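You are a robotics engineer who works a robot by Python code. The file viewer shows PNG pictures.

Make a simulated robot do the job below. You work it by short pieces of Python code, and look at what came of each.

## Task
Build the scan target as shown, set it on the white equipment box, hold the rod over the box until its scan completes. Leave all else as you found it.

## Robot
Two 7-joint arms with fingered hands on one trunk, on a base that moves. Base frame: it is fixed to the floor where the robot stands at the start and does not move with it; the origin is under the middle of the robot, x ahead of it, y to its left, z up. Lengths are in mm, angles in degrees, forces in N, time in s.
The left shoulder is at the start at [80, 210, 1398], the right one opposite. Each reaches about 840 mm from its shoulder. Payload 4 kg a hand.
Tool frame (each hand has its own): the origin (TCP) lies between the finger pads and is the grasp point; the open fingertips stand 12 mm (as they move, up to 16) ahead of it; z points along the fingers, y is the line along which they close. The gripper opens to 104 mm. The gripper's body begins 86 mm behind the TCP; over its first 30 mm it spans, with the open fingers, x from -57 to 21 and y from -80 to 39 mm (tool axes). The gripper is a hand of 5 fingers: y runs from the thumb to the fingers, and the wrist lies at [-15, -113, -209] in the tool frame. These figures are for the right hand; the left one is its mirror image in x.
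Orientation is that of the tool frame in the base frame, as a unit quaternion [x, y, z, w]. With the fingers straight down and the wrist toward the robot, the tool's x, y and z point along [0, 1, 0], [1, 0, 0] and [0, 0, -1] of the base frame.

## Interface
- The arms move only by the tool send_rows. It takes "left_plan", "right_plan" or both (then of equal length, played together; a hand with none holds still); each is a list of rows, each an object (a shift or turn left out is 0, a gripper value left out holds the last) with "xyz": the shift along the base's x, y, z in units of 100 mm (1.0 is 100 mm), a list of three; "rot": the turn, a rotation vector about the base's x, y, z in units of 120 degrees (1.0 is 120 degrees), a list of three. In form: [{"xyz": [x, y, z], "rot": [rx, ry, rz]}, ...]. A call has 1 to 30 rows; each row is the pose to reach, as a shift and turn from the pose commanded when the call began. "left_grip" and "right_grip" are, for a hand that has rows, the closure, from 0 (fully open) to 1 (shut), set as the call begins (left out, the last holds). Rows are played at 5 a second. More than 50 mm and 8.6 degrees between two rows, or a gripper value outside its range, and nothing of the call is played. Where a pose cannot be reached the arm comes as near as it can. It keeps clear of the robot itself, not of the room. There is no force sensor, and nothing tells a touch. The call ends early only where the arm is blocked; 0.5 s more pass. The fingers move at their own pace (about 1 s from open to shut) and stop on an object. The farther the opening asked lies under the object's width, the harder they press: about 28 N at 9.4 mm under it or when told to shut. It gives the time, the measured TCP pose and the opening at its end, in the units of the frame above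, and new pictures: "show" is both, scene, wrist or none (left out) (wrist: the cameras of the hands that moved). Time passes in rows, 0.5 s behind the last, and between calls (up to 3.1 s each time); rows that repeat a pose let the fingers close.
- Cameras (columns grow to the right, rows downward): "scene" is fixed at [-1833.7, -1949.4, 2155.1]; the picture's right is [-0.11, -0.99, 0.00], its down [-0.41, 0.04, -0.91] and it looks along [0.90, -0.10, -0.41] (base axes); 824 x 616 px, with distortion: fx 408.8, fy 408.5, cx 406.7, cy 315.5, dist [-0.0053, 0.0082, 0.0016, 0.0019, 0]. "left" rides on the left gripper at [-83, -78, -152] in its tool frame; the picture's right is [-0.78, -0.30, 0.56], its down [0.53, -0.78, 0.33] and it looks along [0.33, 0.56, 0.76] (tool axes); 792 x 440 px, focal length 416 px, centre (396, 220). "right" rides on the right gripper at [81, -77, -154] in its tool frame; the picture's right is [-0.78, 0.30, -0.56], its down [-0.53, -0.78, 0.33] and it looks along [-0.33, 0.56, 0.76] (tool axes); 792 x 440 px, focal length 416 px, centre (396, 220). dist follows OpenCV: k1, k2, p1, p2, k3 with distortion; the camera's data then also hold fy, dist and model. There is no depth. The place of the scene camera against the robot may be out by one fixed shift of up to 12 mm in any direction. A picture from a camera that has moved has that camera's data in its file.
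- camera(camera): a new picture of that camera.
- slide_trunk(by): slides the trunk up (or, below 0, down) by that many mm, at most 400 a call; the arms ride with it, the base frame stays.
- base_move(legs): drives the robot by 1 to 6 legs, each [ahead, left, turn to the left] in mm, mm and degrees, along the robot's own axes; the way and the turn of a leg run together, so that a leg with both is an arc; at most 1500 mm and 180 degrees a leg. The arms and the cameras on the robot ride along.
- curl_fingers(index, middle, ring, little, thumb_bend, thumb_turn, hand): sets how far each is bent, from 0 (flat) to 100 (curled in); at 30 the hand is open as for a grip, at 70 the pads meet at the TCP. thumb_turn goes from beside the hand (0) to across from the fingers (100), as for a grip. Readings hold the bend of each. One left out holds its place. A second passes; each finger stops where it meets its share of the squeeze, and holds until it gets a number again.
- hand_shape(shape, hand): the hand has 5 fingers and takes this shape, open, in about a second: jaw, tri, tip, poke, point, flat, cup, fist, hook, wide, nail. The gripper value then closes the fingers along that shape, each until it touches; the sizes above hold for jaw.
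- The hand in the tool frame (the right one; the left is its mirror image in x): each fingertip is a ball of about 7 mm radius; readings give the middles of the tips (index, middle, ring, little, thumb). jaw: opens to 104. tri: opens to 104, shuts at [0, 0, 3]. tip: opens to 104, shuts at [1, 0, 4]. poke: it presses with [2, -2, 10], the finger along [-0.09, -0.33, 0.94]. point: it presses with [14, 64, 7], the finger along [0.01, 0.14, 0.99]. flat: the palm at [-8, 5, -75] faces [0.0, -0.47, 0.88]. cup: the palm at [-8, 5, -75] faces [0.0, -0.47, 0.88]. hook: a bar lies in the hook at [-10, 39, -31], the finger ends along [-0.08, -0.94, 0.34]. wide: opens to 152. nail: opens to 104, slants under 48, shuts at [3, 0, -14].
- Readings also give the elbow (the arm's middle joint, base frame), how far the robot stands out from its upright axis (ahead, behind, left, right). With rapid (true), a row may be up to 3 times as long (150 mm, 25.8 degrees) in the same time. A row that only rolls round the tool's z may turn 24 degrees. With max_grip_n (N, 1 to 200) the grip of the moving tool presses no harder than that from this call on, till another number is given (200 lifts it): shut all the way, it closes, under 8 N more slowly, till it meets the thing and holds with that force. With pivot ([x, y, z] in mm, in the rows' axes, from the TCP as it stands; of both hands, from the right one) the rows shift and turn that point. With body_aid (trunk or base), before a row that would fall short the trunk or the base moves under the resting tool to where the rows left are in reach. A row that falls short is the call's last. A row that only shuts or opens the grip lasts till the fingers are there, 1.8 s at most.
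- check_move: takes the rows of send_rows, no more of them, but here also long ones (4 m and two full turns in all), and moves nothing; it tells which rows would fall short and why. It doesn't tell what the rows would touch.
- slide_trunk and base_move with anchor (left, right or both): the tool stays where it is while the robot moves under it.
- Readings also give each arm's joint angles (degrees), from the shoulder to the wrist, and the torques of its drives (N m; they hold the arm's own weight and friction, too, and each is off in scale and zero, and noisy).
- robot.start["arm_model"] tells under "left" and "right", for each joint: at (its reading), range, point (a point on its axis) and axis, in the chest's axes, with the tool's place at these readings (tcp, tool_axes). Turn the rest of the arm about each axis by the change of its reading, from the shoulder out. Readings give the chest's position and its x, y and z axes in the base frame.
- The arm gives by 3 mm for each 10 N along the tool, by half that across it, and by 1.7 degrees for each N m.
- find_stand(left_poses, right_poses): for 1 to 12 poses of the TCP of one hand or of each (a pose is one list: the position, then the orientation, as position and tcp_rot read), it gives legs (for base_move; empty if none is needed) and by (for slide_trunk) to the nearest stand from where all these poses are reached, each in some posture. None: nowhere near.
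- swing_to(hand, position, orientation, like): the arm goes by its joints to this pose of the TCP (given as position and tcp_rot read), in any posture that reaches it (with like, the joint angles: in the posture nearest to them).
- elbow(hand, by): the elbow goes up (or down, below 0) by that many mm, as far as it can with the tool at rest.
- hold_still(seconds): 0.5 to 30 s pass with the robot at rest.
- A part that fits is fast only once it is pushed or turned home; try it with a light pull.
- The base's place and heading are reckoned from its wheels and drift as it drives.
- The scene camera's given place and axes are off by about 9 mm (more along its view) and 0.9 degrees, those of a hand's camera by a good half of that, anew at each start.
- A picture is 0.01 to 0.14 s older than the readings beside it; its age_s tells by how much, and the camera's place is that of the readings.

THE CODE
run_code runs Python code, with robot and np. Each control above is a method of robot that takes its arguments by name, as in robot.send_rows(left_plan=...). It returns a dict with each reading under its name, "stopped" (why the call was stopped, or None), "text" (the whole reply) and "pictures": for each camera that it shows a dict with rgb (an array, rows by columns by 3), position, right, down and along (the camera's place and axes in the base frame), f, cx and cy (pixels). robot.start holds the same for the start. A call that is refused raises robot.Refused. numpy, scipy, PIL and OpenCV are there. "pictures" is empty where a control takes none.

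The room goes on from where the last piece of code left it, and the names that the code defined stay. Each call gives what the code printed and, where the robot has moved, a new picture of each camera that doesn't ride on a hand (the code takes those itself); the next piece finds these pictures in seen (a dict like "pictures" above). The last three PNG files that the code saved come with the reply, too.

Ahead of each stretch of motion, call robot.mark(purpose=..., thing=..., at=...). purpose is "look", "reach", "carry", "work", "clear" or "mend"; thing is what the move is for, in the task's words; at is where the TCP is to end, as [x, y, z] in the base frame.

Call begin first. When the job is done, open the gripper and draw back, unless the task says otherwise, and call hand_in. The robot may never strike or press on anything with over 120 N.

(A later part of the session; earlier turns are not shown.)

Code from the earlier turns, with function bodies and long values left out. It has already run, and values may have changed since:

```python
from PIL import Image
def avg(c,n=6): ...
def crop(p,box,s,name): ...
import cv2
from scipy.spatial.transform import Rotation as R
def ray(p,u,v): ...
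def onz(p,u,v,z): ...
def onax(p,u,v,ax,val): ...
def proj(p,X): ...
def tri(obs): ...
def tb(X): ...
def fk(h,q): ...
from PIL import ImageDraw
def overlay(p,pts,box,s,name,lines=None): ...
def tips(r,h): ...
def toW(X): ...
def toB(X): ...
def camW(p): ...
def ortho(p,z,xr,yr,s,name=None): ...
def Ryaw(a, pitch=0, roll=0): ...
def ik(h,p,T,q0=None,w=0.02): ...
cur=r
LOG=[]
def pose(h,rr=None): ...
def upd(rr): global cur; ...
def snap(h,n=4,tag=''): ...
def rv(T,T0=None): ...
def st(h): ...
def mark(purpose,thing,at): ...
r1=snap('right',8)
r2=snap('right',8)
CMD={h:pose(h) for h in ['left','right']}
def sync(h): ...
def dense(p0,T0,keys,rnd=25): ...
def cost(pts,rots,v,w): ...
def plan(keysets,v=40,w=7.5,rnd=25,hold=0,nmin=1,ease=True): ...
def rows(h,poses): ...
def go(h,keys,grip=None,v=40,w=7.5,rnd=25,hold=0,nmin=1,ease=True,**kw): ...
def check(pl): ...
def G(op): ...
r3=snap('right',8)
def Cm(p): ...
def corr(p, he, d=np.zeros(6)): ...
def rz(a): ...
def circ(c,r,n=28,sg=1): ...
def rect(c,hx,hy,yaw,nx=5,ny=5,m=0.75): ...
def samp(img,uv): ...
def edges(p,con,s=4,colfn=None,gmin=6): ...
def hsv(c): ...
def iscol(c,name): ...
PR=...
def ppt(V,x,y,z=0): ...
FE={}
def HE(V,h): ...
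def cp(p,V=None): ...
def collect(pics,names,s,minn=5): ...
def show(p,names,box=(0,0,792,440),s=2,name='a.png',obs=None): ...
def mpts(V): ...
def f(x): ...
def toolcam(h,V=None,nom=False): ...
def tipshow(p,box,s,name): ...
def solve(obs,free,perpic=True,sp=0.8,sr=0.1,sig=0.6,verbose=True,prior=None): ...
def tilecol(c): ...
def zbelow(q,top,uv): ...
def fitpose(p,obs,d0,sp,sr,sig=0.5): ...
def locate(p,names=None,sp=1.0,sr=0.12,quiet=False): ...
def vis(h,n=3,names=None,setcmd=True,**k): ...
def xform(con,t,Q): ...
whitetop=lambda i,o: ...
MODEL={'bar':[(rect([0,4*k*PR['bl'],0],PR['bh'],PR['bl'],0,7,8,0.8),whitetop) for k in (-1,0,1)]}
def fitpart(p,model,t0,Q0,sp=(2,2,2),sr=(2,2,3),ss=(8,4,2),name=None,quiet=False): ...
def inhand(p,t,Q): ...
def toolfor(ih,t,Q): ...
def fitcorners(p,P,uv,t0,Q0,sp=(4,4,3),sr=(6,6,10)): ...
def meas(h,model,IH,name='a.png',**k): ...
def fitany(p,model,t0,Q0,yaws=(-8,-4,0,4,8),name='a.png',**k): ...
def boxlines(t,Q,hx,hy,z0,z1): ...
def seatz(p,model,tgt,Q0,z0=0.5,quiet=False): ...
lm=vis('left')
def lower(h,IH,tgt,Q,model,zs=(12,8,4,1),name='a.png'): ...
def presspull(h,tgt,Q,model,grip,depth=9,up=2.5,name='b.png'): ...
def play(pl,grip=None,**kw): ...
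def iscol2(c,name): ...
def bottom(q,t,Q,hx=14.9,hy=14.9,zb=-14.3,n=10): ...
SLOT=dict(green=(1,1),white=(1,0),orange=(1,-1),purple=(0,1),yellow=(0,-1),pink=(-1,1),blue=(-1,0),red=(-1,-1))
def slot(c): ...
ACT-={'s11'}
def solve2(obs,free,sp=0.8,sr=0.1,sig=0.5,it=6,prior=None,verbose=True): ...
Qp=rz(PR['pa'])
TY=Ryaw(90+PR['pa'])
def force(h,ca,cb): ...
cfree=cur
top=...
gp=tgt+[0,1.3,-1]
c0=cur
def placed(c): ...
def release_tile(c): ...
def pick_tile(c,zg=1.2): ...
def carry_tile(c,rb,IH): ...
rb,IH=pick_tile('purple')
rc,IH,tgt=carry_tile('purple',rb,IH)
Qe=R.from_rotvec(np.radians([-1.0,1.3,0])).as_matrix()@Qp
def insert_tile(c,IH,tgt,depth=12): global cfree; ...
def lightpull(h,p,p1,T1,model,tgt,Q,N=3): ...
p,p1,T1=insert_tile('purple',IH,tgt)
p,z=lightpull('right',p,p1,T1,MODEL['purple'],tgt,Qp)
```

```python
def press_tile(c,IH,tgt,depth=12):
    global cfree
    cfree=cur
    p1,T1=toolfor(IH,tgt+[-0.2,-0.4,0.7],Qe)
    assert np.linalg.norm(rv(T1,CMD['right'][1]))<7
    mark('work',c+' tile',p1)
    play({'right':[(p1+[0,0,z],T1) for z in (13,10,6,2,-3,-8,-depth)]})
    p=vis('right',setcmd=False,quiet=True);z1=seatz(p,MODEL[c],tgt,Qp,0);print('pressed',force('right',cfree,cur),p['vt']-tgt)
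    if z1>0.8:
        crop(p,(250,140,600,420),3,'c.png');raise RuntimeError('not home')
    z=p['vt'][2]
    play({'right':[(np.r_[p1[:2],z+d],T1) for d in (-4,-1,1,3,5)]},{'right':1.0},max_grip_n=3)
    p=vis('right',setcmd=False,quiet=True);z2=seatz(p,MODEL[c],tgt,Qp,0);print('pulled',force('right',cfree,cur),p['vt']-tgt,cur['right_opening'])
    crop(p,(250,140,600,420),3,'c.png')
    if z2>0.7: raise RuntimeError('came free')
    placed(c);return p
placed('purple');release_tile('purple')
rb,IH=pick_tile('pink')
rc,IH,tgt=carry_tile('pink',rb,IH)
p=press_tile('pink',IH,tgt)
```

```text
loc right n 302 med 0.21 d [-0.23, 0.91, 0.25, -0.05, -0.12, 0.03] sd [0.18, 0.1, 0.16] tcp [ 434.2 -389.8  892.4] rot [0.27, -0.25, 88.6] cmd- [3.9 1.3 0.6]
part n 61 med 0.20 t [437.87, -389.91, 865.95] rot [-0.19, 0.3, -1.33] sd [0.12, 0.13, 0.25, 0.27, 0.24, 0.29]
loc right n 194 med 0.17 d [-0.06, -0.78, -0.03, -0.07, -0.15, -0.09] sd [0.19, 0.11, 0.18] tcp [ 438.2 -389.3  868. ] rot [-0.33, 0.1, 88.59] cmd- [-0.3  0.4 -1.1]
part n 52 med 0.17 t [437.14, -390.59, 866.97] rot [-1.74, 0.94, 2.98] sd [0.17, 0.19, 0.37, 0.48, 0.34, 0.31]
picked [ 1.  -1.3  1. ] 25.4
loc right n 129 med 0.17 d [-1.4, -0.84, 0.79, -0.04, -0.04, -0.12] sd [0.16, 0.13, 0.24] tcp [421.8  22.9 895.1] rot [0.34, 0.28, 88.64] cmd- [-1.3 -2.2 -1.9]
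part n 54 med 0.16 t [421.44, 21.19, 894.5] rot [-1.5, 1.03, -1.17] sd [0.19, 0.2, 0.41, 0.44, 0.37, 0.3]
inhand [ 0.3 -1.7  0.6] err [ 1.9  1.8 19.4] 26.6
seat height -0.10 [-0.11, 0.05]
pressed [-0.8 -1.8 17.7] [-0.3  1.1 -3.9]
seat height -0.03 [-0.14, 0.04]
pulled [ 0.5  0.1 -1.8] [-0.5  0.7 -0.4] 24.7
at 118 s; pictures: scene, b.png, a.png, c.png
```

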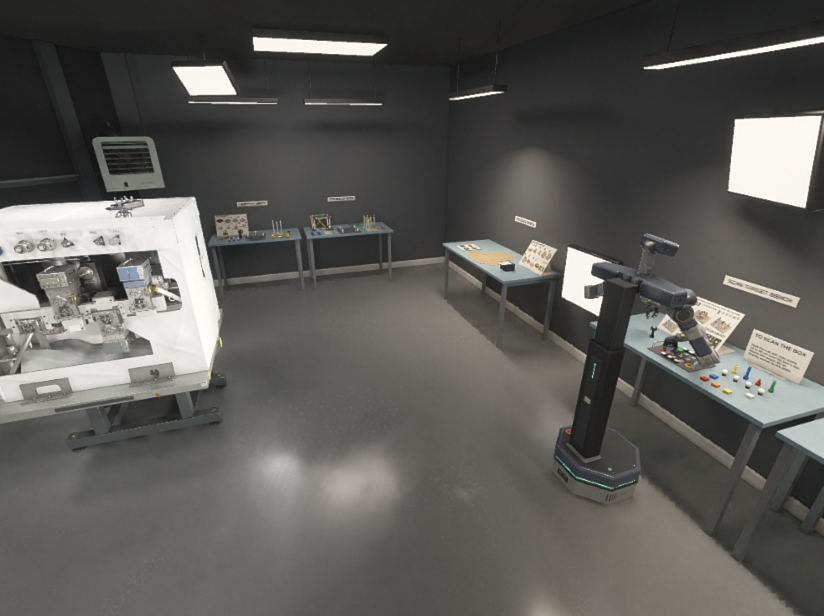

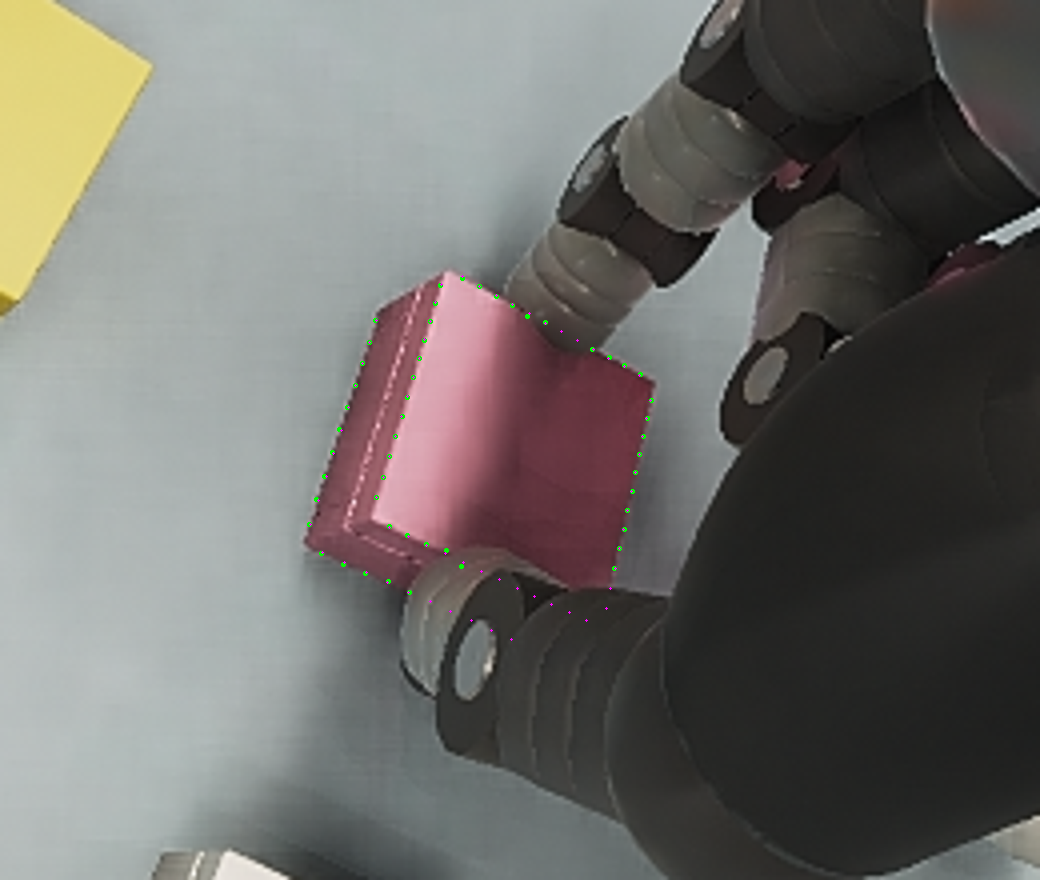

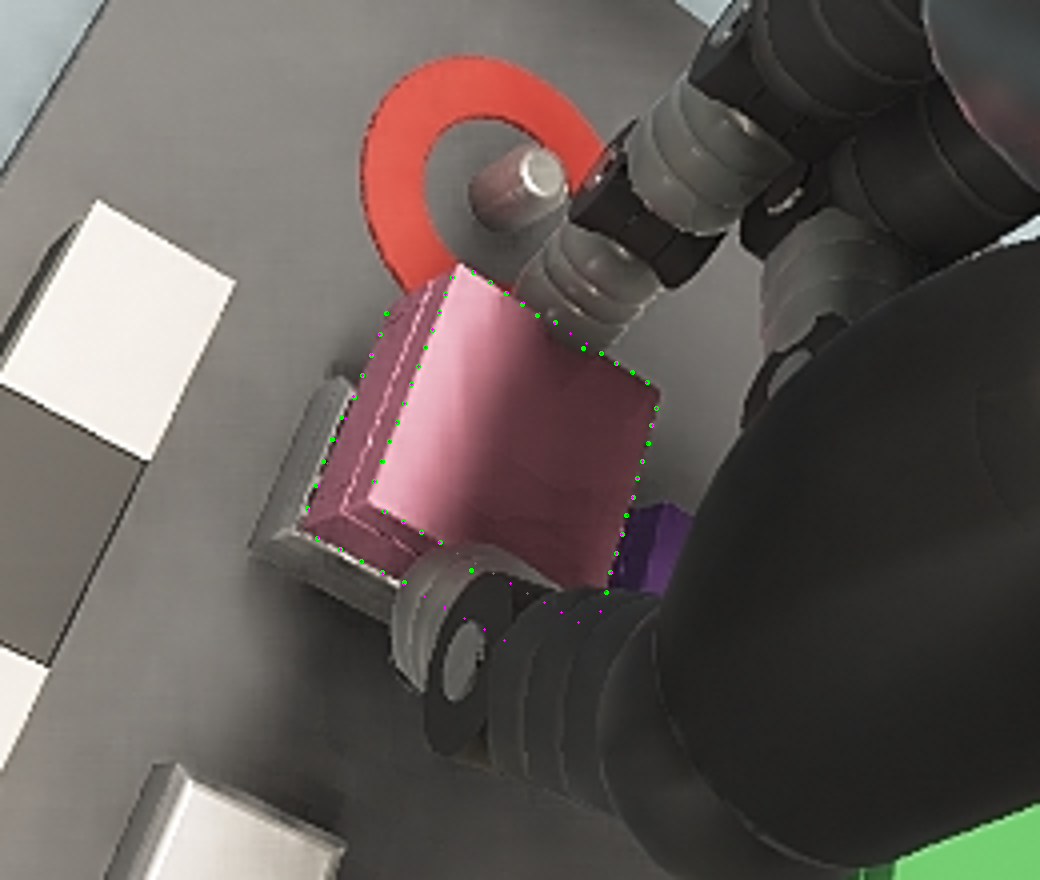

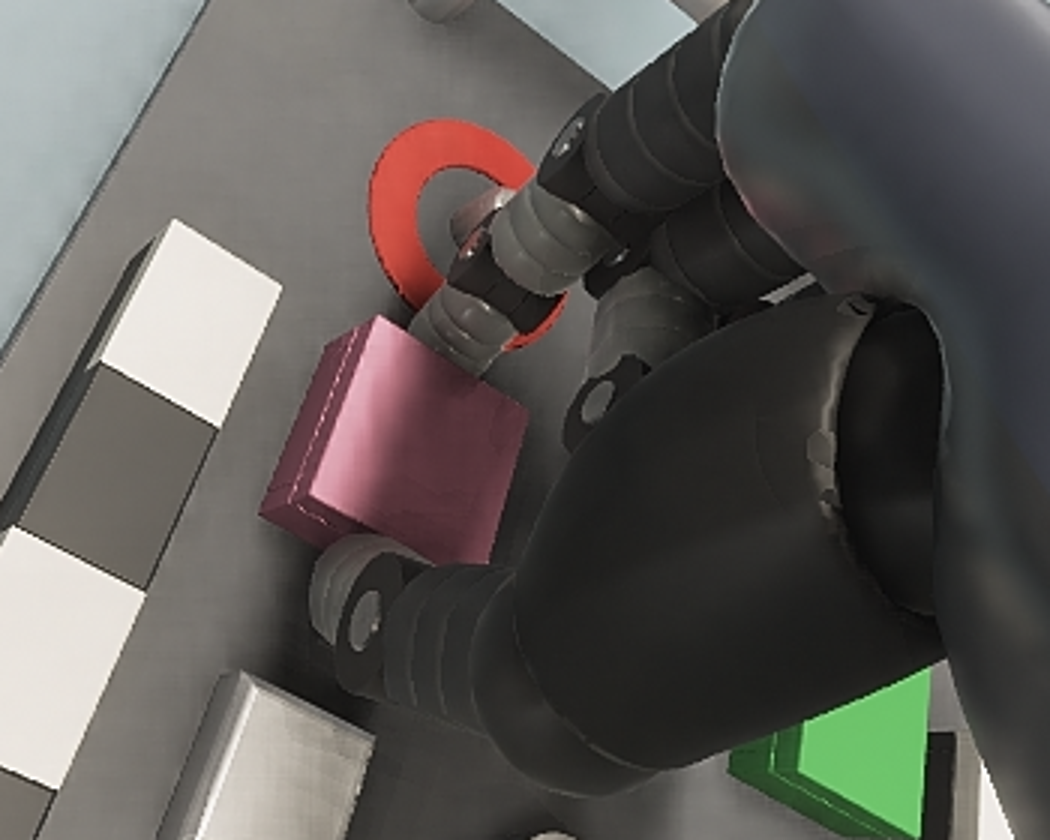

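```python
release_tile('pink')
rb,IH=pick_tile('white',zg=0.8)
rc,IH,tgt=carry_tile('white',rb,IH)
```

```text
loc right n 179 med 0.17 d [-0.74, -0.53, 1.28, -0.07, -0.1, -0.01] sd [0.25, 0.19, 0.29] tcp [ 435.4 -455.1  890.8] rot [-0.02, -0.33, 89.16] cmd- [1.1 1.5 1.8]
part n 41 med 0.24 t [436.3, -455.01, 865.87] rot [-0.1, 0.38, -1.27] sd [0.12, 0.14, 0.28, 0.26, 0.26, 0.35]
loc right n 120 med 0.12 d [-0.36, -0.09, -0.56, -0.08, -0.05, -0.01] sd [0.26, 0.24, 0.39] tcp [ 437.1 -454.   867.7] rot [-0.22, 0.25, 88.61] cmd- [-0.8 -0.  -1.2]
part n 35 med 0.07 t [435.97, -455.55, 866.23] rot [-1.65, 1.65, -0.89] sd [0.22, 0.26, 0.54, 0.56, 0.4, 0.39]
picked [ 1.1 -1.6  1.5] 25.9
loc right n 271 med 0.20 d [-1.05, -0.98, 0.6, -0.04, -0.05, -0.02] sd [0.17, 0.12, 0.11] tcp [516.2 -27.6 895.5] rot [0.01, -0.02, 88.64] cmd- [-0.7 -1.7 -1.9]
part n 36 med 0.07 t [515.08, -30.19, 895.7] rot [-1.94, 0.09, -1.42] sd [0.23, 0.26, 0.58, 0.52, 0.42, 0.42]
inhand [ 1.  -2.6 -0.2] err [ 0.7  0.6 20.6] 25.9
at 129 s; pictures: scene, b.png, a.png
```

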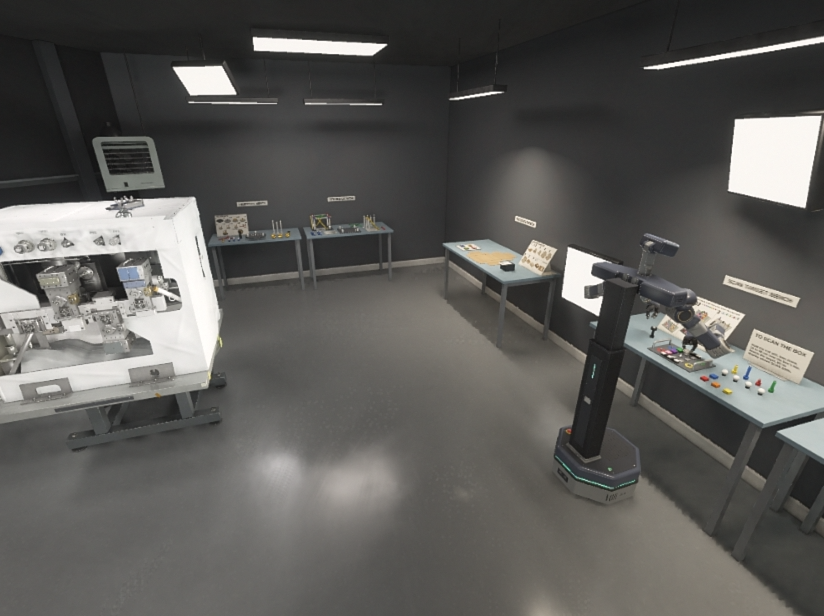

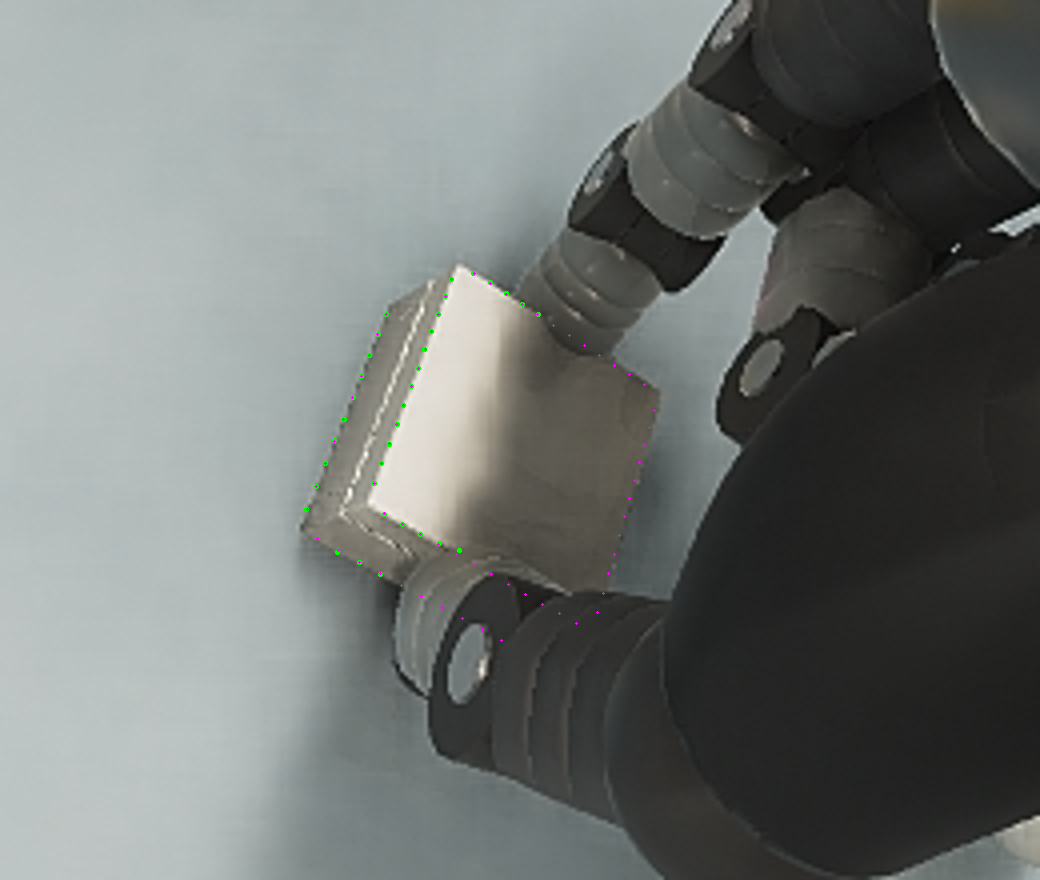

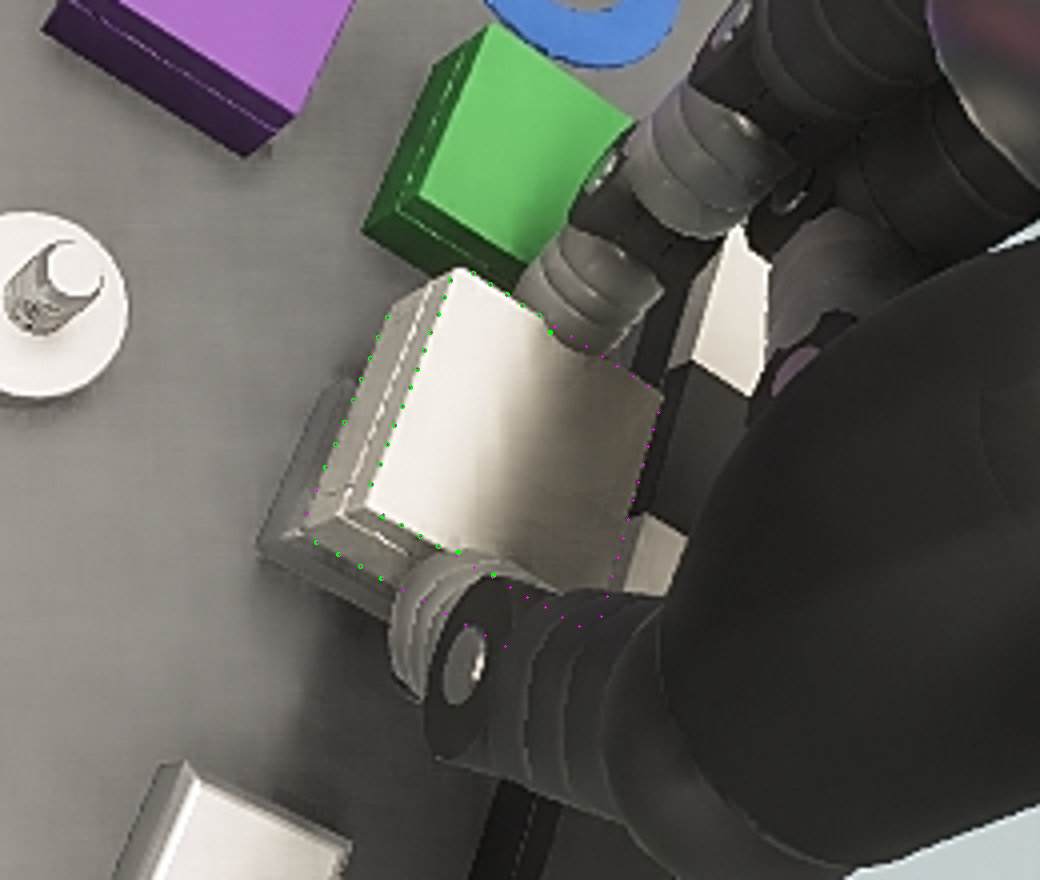

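```python
IH=(IH[0]+[0,0.3,0.5],IH[1])
p=press_tile('white',IH,tgt)
crop(p,(250,140,600,420),3,'w.png')
release_tile('white')
rb,IH=pick_tile('blue',zg=0.5)
rc,IH,tgt=carry_tile('blue',rb,IH)
p=press_tile('blue',IH,tgt)
Image.open('w.png').save('w.png')
```

```text
seat height -0.04 [0.13, -0.05]
pressed [ 0.4 -0.4 15. ] [ 0.7  1.4 -3.5]
seat height -0.06 [0.13, -0.07]
pulled [ 1.8  3.4 -3.2] [ 0.4  0.4 -1.2] 23.2
loc right n 263 med 0.22 d [-0.24, 0.21, 0.36, -0.11, -0.14, -0.01] sd [0.18, 0.1, 0.17] tcp [ 440.4 -259.5  889.2] rot [0.35, 0.11, 88.92] cmd- [0.8 1.2 3. ]
part n 63 med 0.23 t [441.08, -259.68, 865.8] rot [-0.31, 0.45, -1.43] sd [0.11, 0.12, 0.25, 0.26, 0.24, 0.28]
loc right n 226 med 0.22 d [-0.22, 0.29, 1.24, -0.04, -0.05, -0.07] sd [0.16, 0.1, 0.18] tcp [ 441.2 -257.9  867.3] rot [-0.02, -0.1, 88.41] cmd- [-0.2 -0.8 -1.1]
part n 53 med 0.16 t [440.68, -260.1, 866.86] rot [-1.8, 1.01, -1.63] sd [0.17, 0.2, 0.38, 0.47, 0.34, 0.31]
picked [ 0.5 -2.2  0.5] 25.0
loc right n 182 med 0.21 d [-1.87, 1.05, 0.8, 0.04, -0.04, -0.15] sd [0.15, 0.11, 0.19] tcp [418.7 -26.7 892.6] rot [-0.09, -0.07, 88.63] cmd- [ 0.3  0.2 -0. ]
part n 53 med 0.15 t [417.9, -29.18, 892.21] rot [-2.22, 0.94, -1.07] sd [0.17, 0.19, 0.39, 0.45, 0.34, 0.31]
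inhand [ 0.7 -2.5  0.4] err [-0.5 -0.6 17.1] 24.2
seat height -0.26 [-0.02, -0.04]
pressed [-1.5 -2.5 16.4] [ 0.6  2.5 -3.4]
seat height -0.18 [0.01, 0.02]
pulled [-1.  -0.6 -4.2] [1.2 2.2 0.2] 26.2
at 144 s; pictures: scene, a.png, c.png, w.png
```

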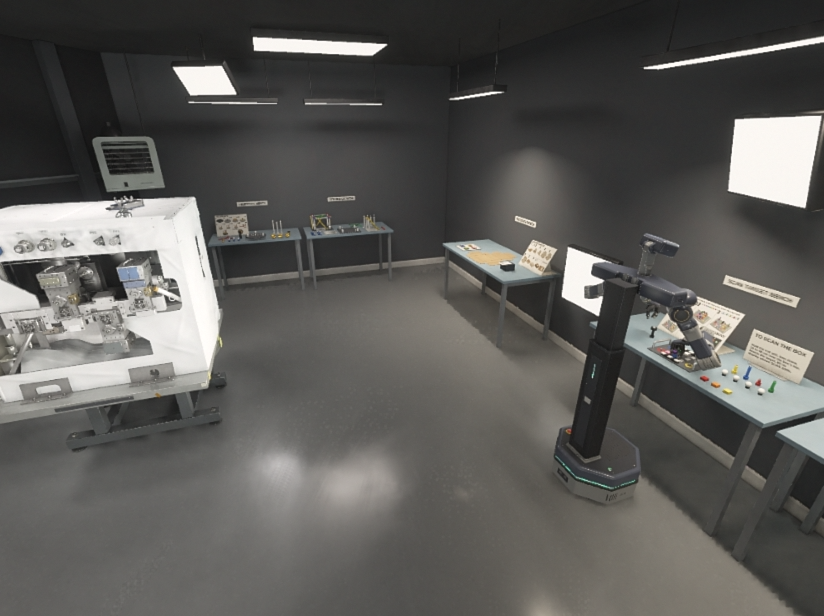

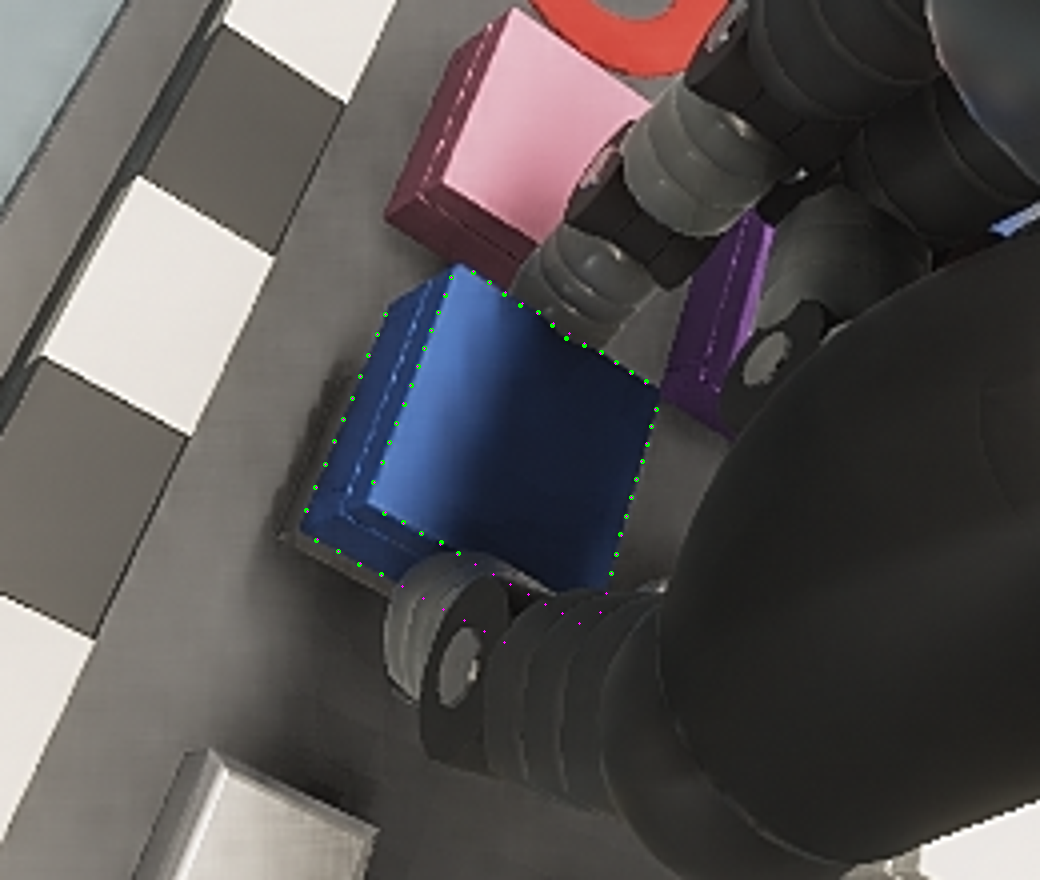

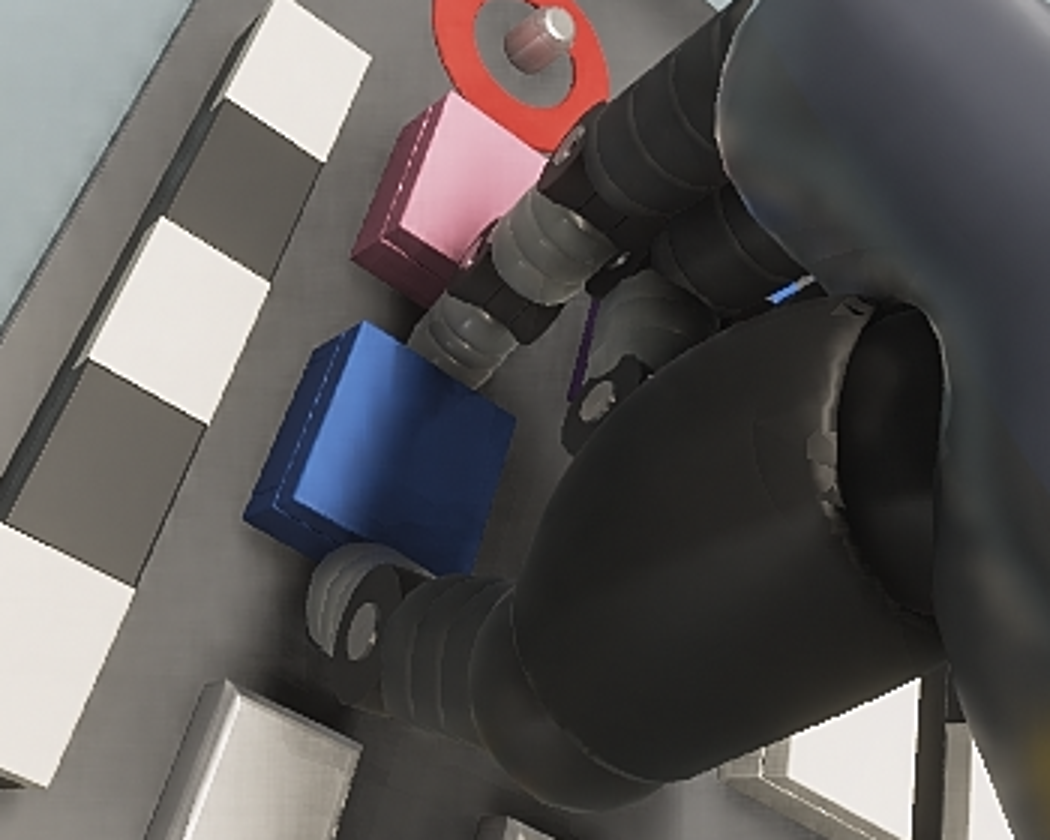

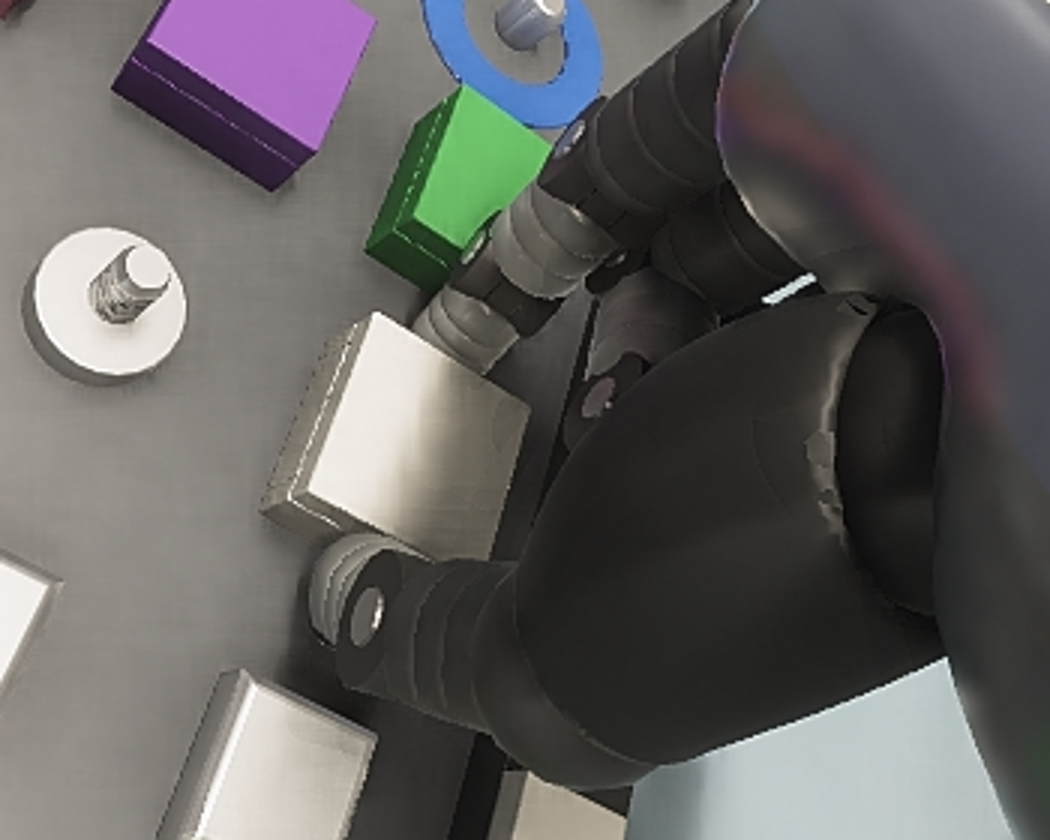

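```python
prev='blue'
for c in ['orange','yellow','red']:
    print('---',c)
    release_tile(prev)
    rb,IH=pick_tile(c,zg=0.5)
    rc,IH,tgt=carry_tile(c,rb,IH)
    p=press_tile(c,IH,tgt);prev=c
crop(p,(0,0,792,440),2,'d.png')
```

```text
--- orange
loc right n 296 med 0.16 d [-0.73, -0.18, 0.4, -0.03, -0.09, -0.05] sd [0.17, 0.1, 0.23] tcp [ 369.8 -322.9  891.8] rot [0.08, -0.08, 88.67] cmd- [-0.3  0.9  0.4]
part n 62 med 0.17 t [369.39, -323.15, 865.88] rot [-0.18, 0.34, -1.35] sd [0.11, 0.12, 0.24, 0.26, 0.24, 0.27]
loc right n 242 med 0.25 d [-1.35, 0.19, 0.47, -0.07, -0.06, -0.03] sd [0.17, 0.11, 0.23] tcp [ 369.3 -321.5  866.7] rot [0.07, -0.09, 88.64] cmd- [ 0.1 -0.6 -0.5]
part n 52 med 0.17 t [368.79, -322.96, 867.28] rot [-1.41, 1.2, 2.1] sd [0.17, 0.19, 0.37, 0.48, 0.33, 0.31]
picked [ 0.5 -1.4 -0.6] 27.1
loc right n 287 med 0.17 d [-0.71, -0.33, 1.32, 0.05, -0.11, -0.06] sd [0.19, 0.11, 0.11] tcp [513.7 -78.8 890.9] rot [-0.33, -0.08, 88.71] cmd- [0.1 1.4 0.7]
part n 53 med 0.25 t [512.89, -81.71, 894.19] rot [-4.08, -0.06, -1.77] sd [0.21, 0.24, 0.46, 0.46, 0.37, 0.35]
inhand [ 0.7 -3.  -3.3] err [-0.4 -2.9 19.1] 26.9
seat height 0.19 [0.13, -0.16]
pressed [-3.4 -6.5 23.1] [ 1.2  2.2 -2.7]
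seat height 0.11 [0.08, -0.13]
pulled [-0.9 -2.  -2.5] [0.4 3.  2.1] 28.3
--- yellow
loc right n 268 med 0.20 d [-1.2, -0.7, 0.78, 0.02, 0.02, -0.05] sd [0.22, 0.14, 0.31] tcp [ 366.8 -386.5  892.5] rot [0.17, 0.29, 88.89] cmd- [ 1.  -0.5 -0.2]
part n 60 med 0.17 t [367.71, -388.22, 865.93] rot [-0.09, 0.32, -1.45] sd [0.11, 0.12, 0.25, 0.25, 0.24, 0.29]
loc right n 204 med 0.17 d [0.52, -0.14, -0.01, -0.2, -0.01, -0.11] sd [0.25, 0.43, 0.47] tcp [ 368.  -387.5  867.7] rot [0.06, 0.33, 88.92] cmd- [-0.3  0.3 -1.5]
part n 53 med 0.17 t [366.75, -387.33, 867.32] rot [-1.99, 1.16, 2.45] sd [0.17, 0.2, 0.37, 0.5, 0.34, 0.32]
picked [1.3 0.1 0.4] 26.5
loc right n 273 med 0.18 d [-1.81, -0.68, -0.31, -0.05, -0.18, -0.17] sd [0.17, 0.11, 0.14] tcp [467.4 -76.9 889.7] rot [0.05, -0.34, 88.49] cmd- [-0.8 -0.9  2.9]
part n 55 med 0.13 t [466.78, -77.7, 889.43] rot [-1.69, 0.17, -1.53] sd [0.18, 0.2, 0.39, 0.46, 0.34, 0.29]
inhand [ 0.6 -0.8  0.2] err [ 1.4 -0.  14.3] 27.7
seat height -0.11 [-0.03, -0.05]
pressed [-1.3 -1.2 15. ] [ 0.4  1.  -2.7]
seat height -0.14 [-0.03, -0.11]
pulled [-0.2 -0.8 -1. ] [0.4 0.8 3.3] 29.0
--- red
loc right n 265 med 0.18 d [-1.52, -0.34, -0.45, -0.04, -0.17, -0.09] sd [0.2, 0.14, 0.34] tcp [ 371.4 -255.   894.7] rot [0.01, -0.13, 88.72] cmd- [-0.3 -1.7 -2.5]
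part n 59 med 0.17 t [371.01, -257.92, 865.76] rot [-0.14, 0.45, -1.45] sd [0.11, 0.12, 0.25, 0.27, 0.25, 0.29]
loc right n 222 med 0.20 d [-1.7, 0.28, 0.68, -0.07, -0.15, -0.03] sd [0.3, 0.45, 0.43] tcp [ 370.6 -259.3  865.5] rot [0.04, -0.1, 88.66] cmd- [0.4 2.4 0.7]
part n 40 med 0.13 t [369.97, -260.02, 866.52] rot [0.87, 1.3, 0.71] sd [0.19, 0.23, 0.42, 1.37, 0.36, 0.7]
picked [ 0.6 -0.7 -1. ] 25.5
loc right n 217 med 0.20 d [-1.29, 1.28, 1.87, 0.05, -0.17, -0.09] sd [0.16, 0.11, 0.18] tcp [419.1 -73.9 892.8] rot [-0.32, 0.16, 88.77] cmd- [-1.1 -2.1 -1.6]
part n 54 med 0.10 t [418.85, -76.45, 894.12] rot [-2.01, 0.82, -1.84] sd [0.17, 0.19, 0.38, 0.42, 0.33, 0.28]
inhand [ 0.2 -2.6 -1.3] err [ 1.5  0.2 19. ] 23.0
seat height -0.26 [0.05, -0.14]
pressed [ 0.1 -0.9 24.3] [-0.6  2.  -3.9]
seat height -0.30 [0.04, -0.09]
pulled [ 1.5  1.6 -1.9] [-1.   0.7 -0.9] 25.3
at 183 s; pictures: scene, a.png, c.png, d.png
```

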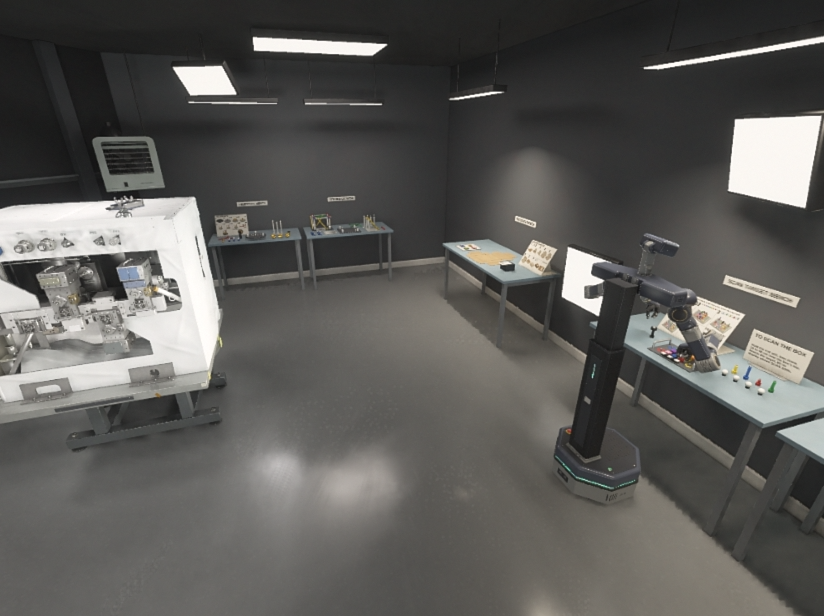

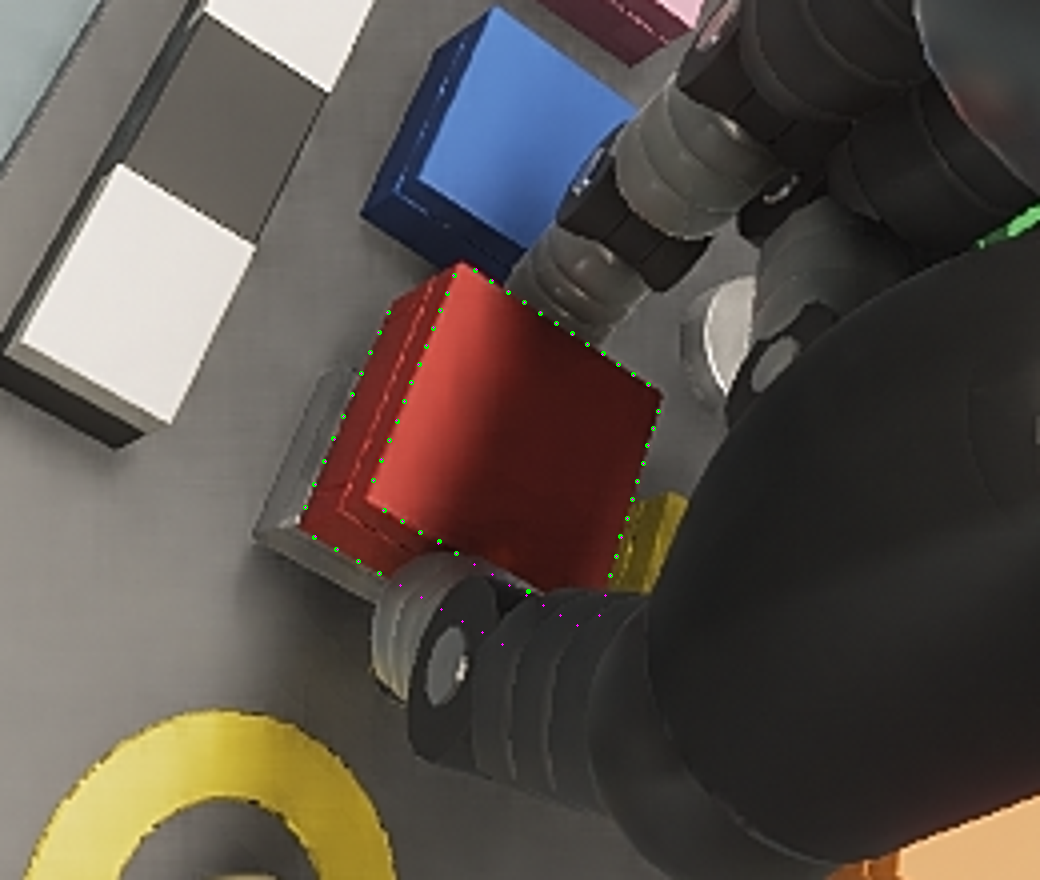

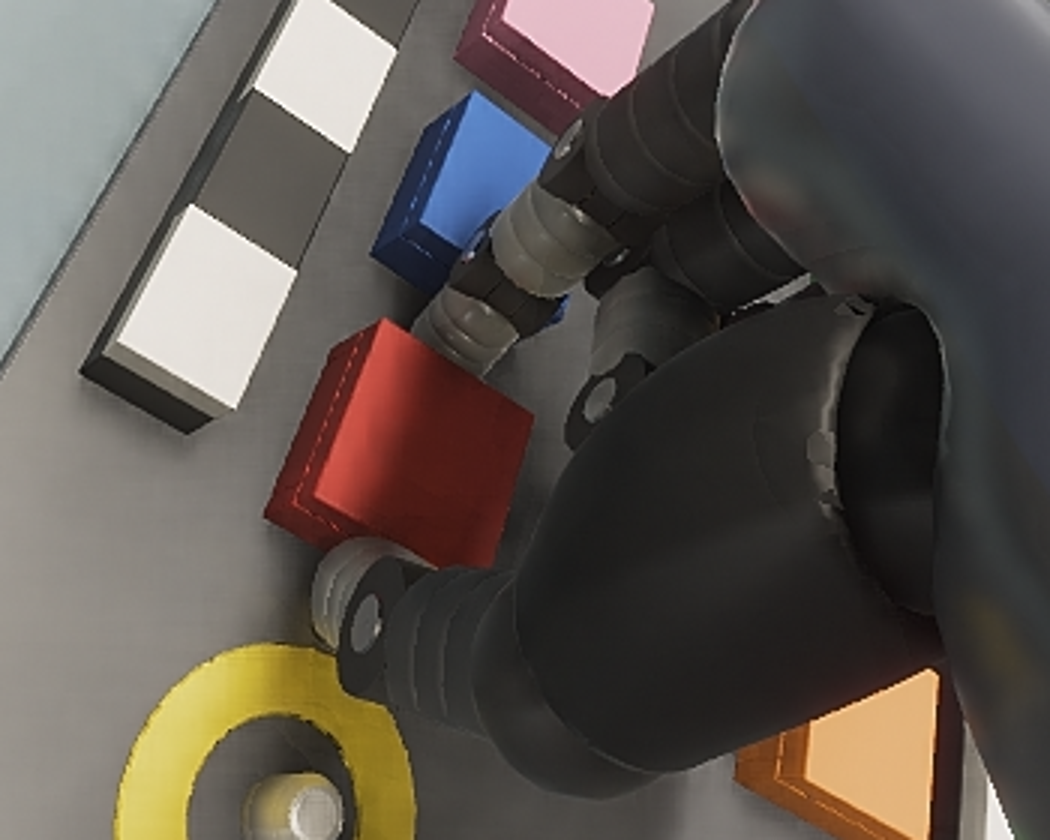

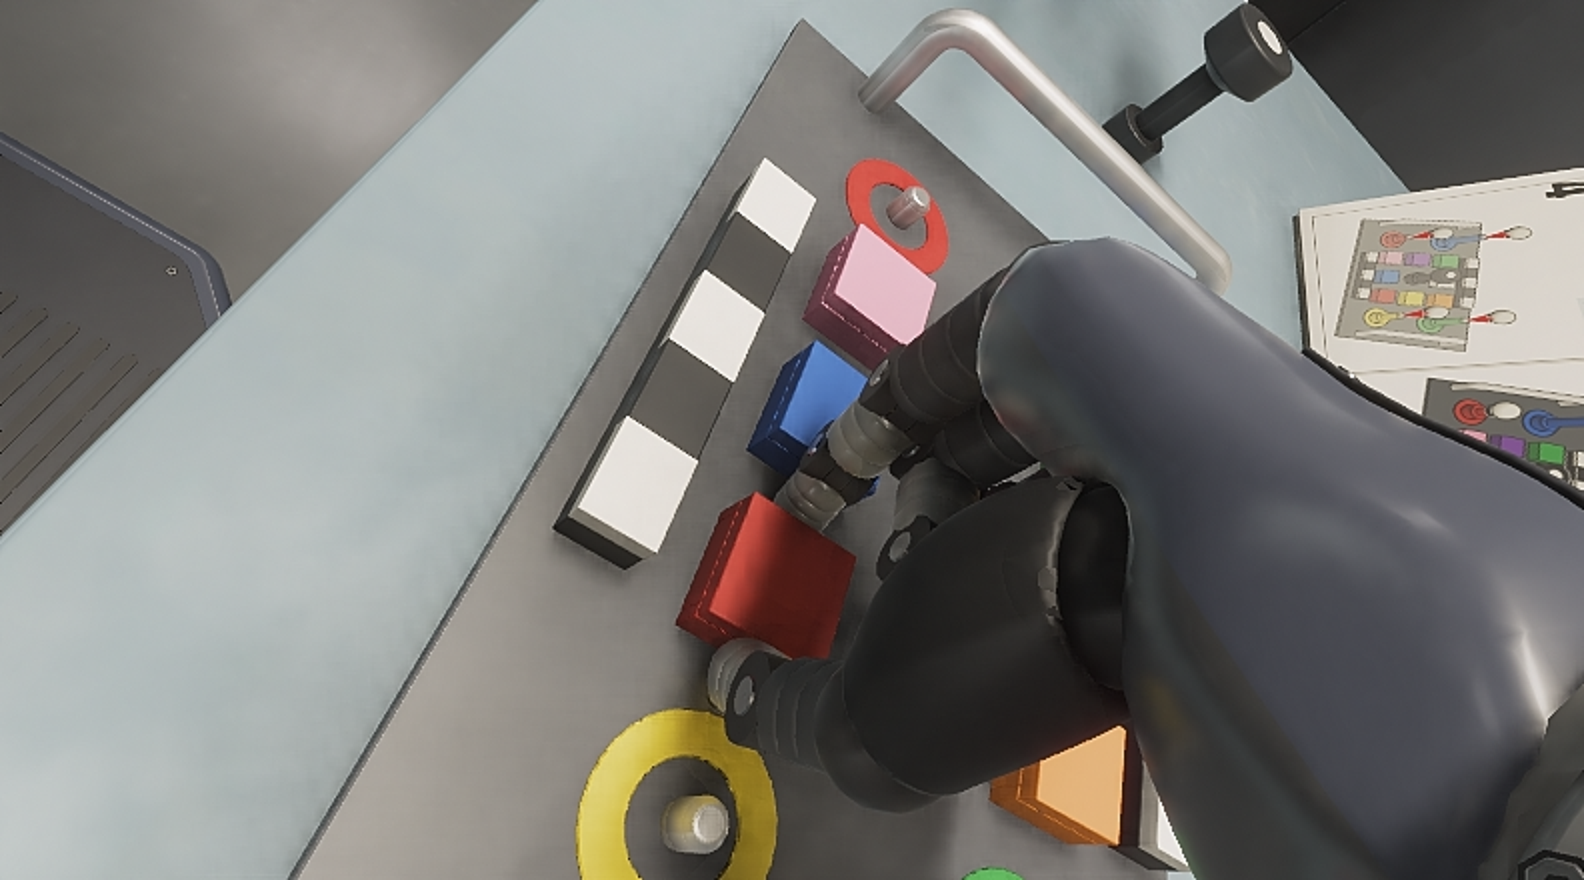

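```python
def sideview(p,c,hw,z0,z1,s):
    q=cp(p);d=np.array(c[:2])-q['position'][:2];d/=np.linalg.norm(d);rt=np.array([d[1],-d[0],0])
    U,Z=np.meshgrid(np.arange(-hw,hw,1/s),np.arange(z1,z0,-1/s));X=np.r_[c[:2],0]+U[...,None]*rt+Z[...,None]*np.array([0,0,1])
    uv=proj(q,X).astype(np.float32);im=Image.fromarray(cv2.remap(p['rgb'],uv[...,0],uv[...,1],cv2.INTER_CUBIC));dr=ImageDraw.Draw(im)
    for z in np.arange(np.ceil(z0/10)*10,z1,10): dr.line([0,(z1-z)*s,12,(z1-z)*s],fill=(255,0,0));dr.text((14,(z1-z)*s-5),'%d'%z,fill=(255,0,0))
    for u in range(-20,21,5): dr.line([(hw+u)*s,0,(hw+u)*s,10],fill=(255,0,0))
    print('elev',np.degrees(np.arctan2(q['position'][2]-(z0+z1)/2,np.linalg.norm(np.array(c[:2])-q['position'][:2]))))
    return im
def hcat(ims,name):
    W=sum(i.width for i in ims);H=max(i.height for i in ims);o=Image.new('RGB',(W,H));x=0
    for i in ims: o.paste(i,(x,0));x+=i.width
    o.save(name)
mc=np.array([PR['mastx'],PR['masty'],PR['mastz']]);print(mc)
hcat([sideview(p,mc,30,830,950,8) for p in [lm,rc,LOG[32]]],'a.png')
PT={}
for n,a,b,c in [('yellow',(380,551),(413,506),(715,494)),('blue',(484,592),(533,553),(788,604)),('red',(546,651),(600,625),None),('green',(641,687),(709,667),None)]:
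    o=[(cp(r1),a[0]/2-.5,a[1]/2-.5),(cp(r2),b[0]/2-.5,b[1]/2-.5)]+([(cp(r3),c[0]/2-.5,c[1]/2-.5)] if c else [])
    PT[n]=tri(o)[0];print(n,tri(o))
for a,b,c in [((293,671),(312,645),(549,546)),((390,719),(424,702),(586,674)),((480,762),(527,753),(624,810)),((563,803),(620,800),None)]:
    o=[(cp(r1),a[0]/2-.5,a[1]/2-.5),(cp(r2),b[0]/2-.5,b[1]/2-.5)]+([(cp(r3),c[0]/2-.5,c[1]/2-.5)] if c else []);print(tri(o))
crop(r3,(240,230,450,440),6,'b.png')
```

```text
[532.9 239.1 926.4]
elev 40.75591921044007
elev 19.40742267462757
elev 24.99606073915033
yellow (array([ 600., -263.,  909.]), [array([-0.1, -0.1]), array([-0.2,  0.1]), array([0.2, 0.1])])
blue (array([ 599.2, -328.3,  938.2]), [array([-0.2, -0.2]), array([0.4, 0.3]), array([-0.2, -0.1])])
red (array([ 595.8, -391.1,  896.3]), [array([-0.1, -0.2]), array([0.1, 0.2])])
green (array([ 597.1, -457.6,  920.9]), [array([-0. , -0.1]), array([0. , 0.1])])
(array([ 521.7, -261. ,  870.6]), [array([ 0.2, -0.1]), array([0.1, 0.1]), array([-0.2, -0.2])])
(array([ 519.4, -326.1,  872.8]), [array([ 0.1, -0.1]), array([0.2, 0.1]), array([-0.2, -0.3])])
(array([ 518.6, -391.6,  870.2]), [array([ 0.2, -0. ]), array([-0. ,  0.1]), array([-0.1, -0.2])])
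(array([ 517.1, -456.9,  868.3]), [array([ 0. , -0.2]), array([-0. ,  0.2])])
at 183 s; pictures: a.png, b.png
```

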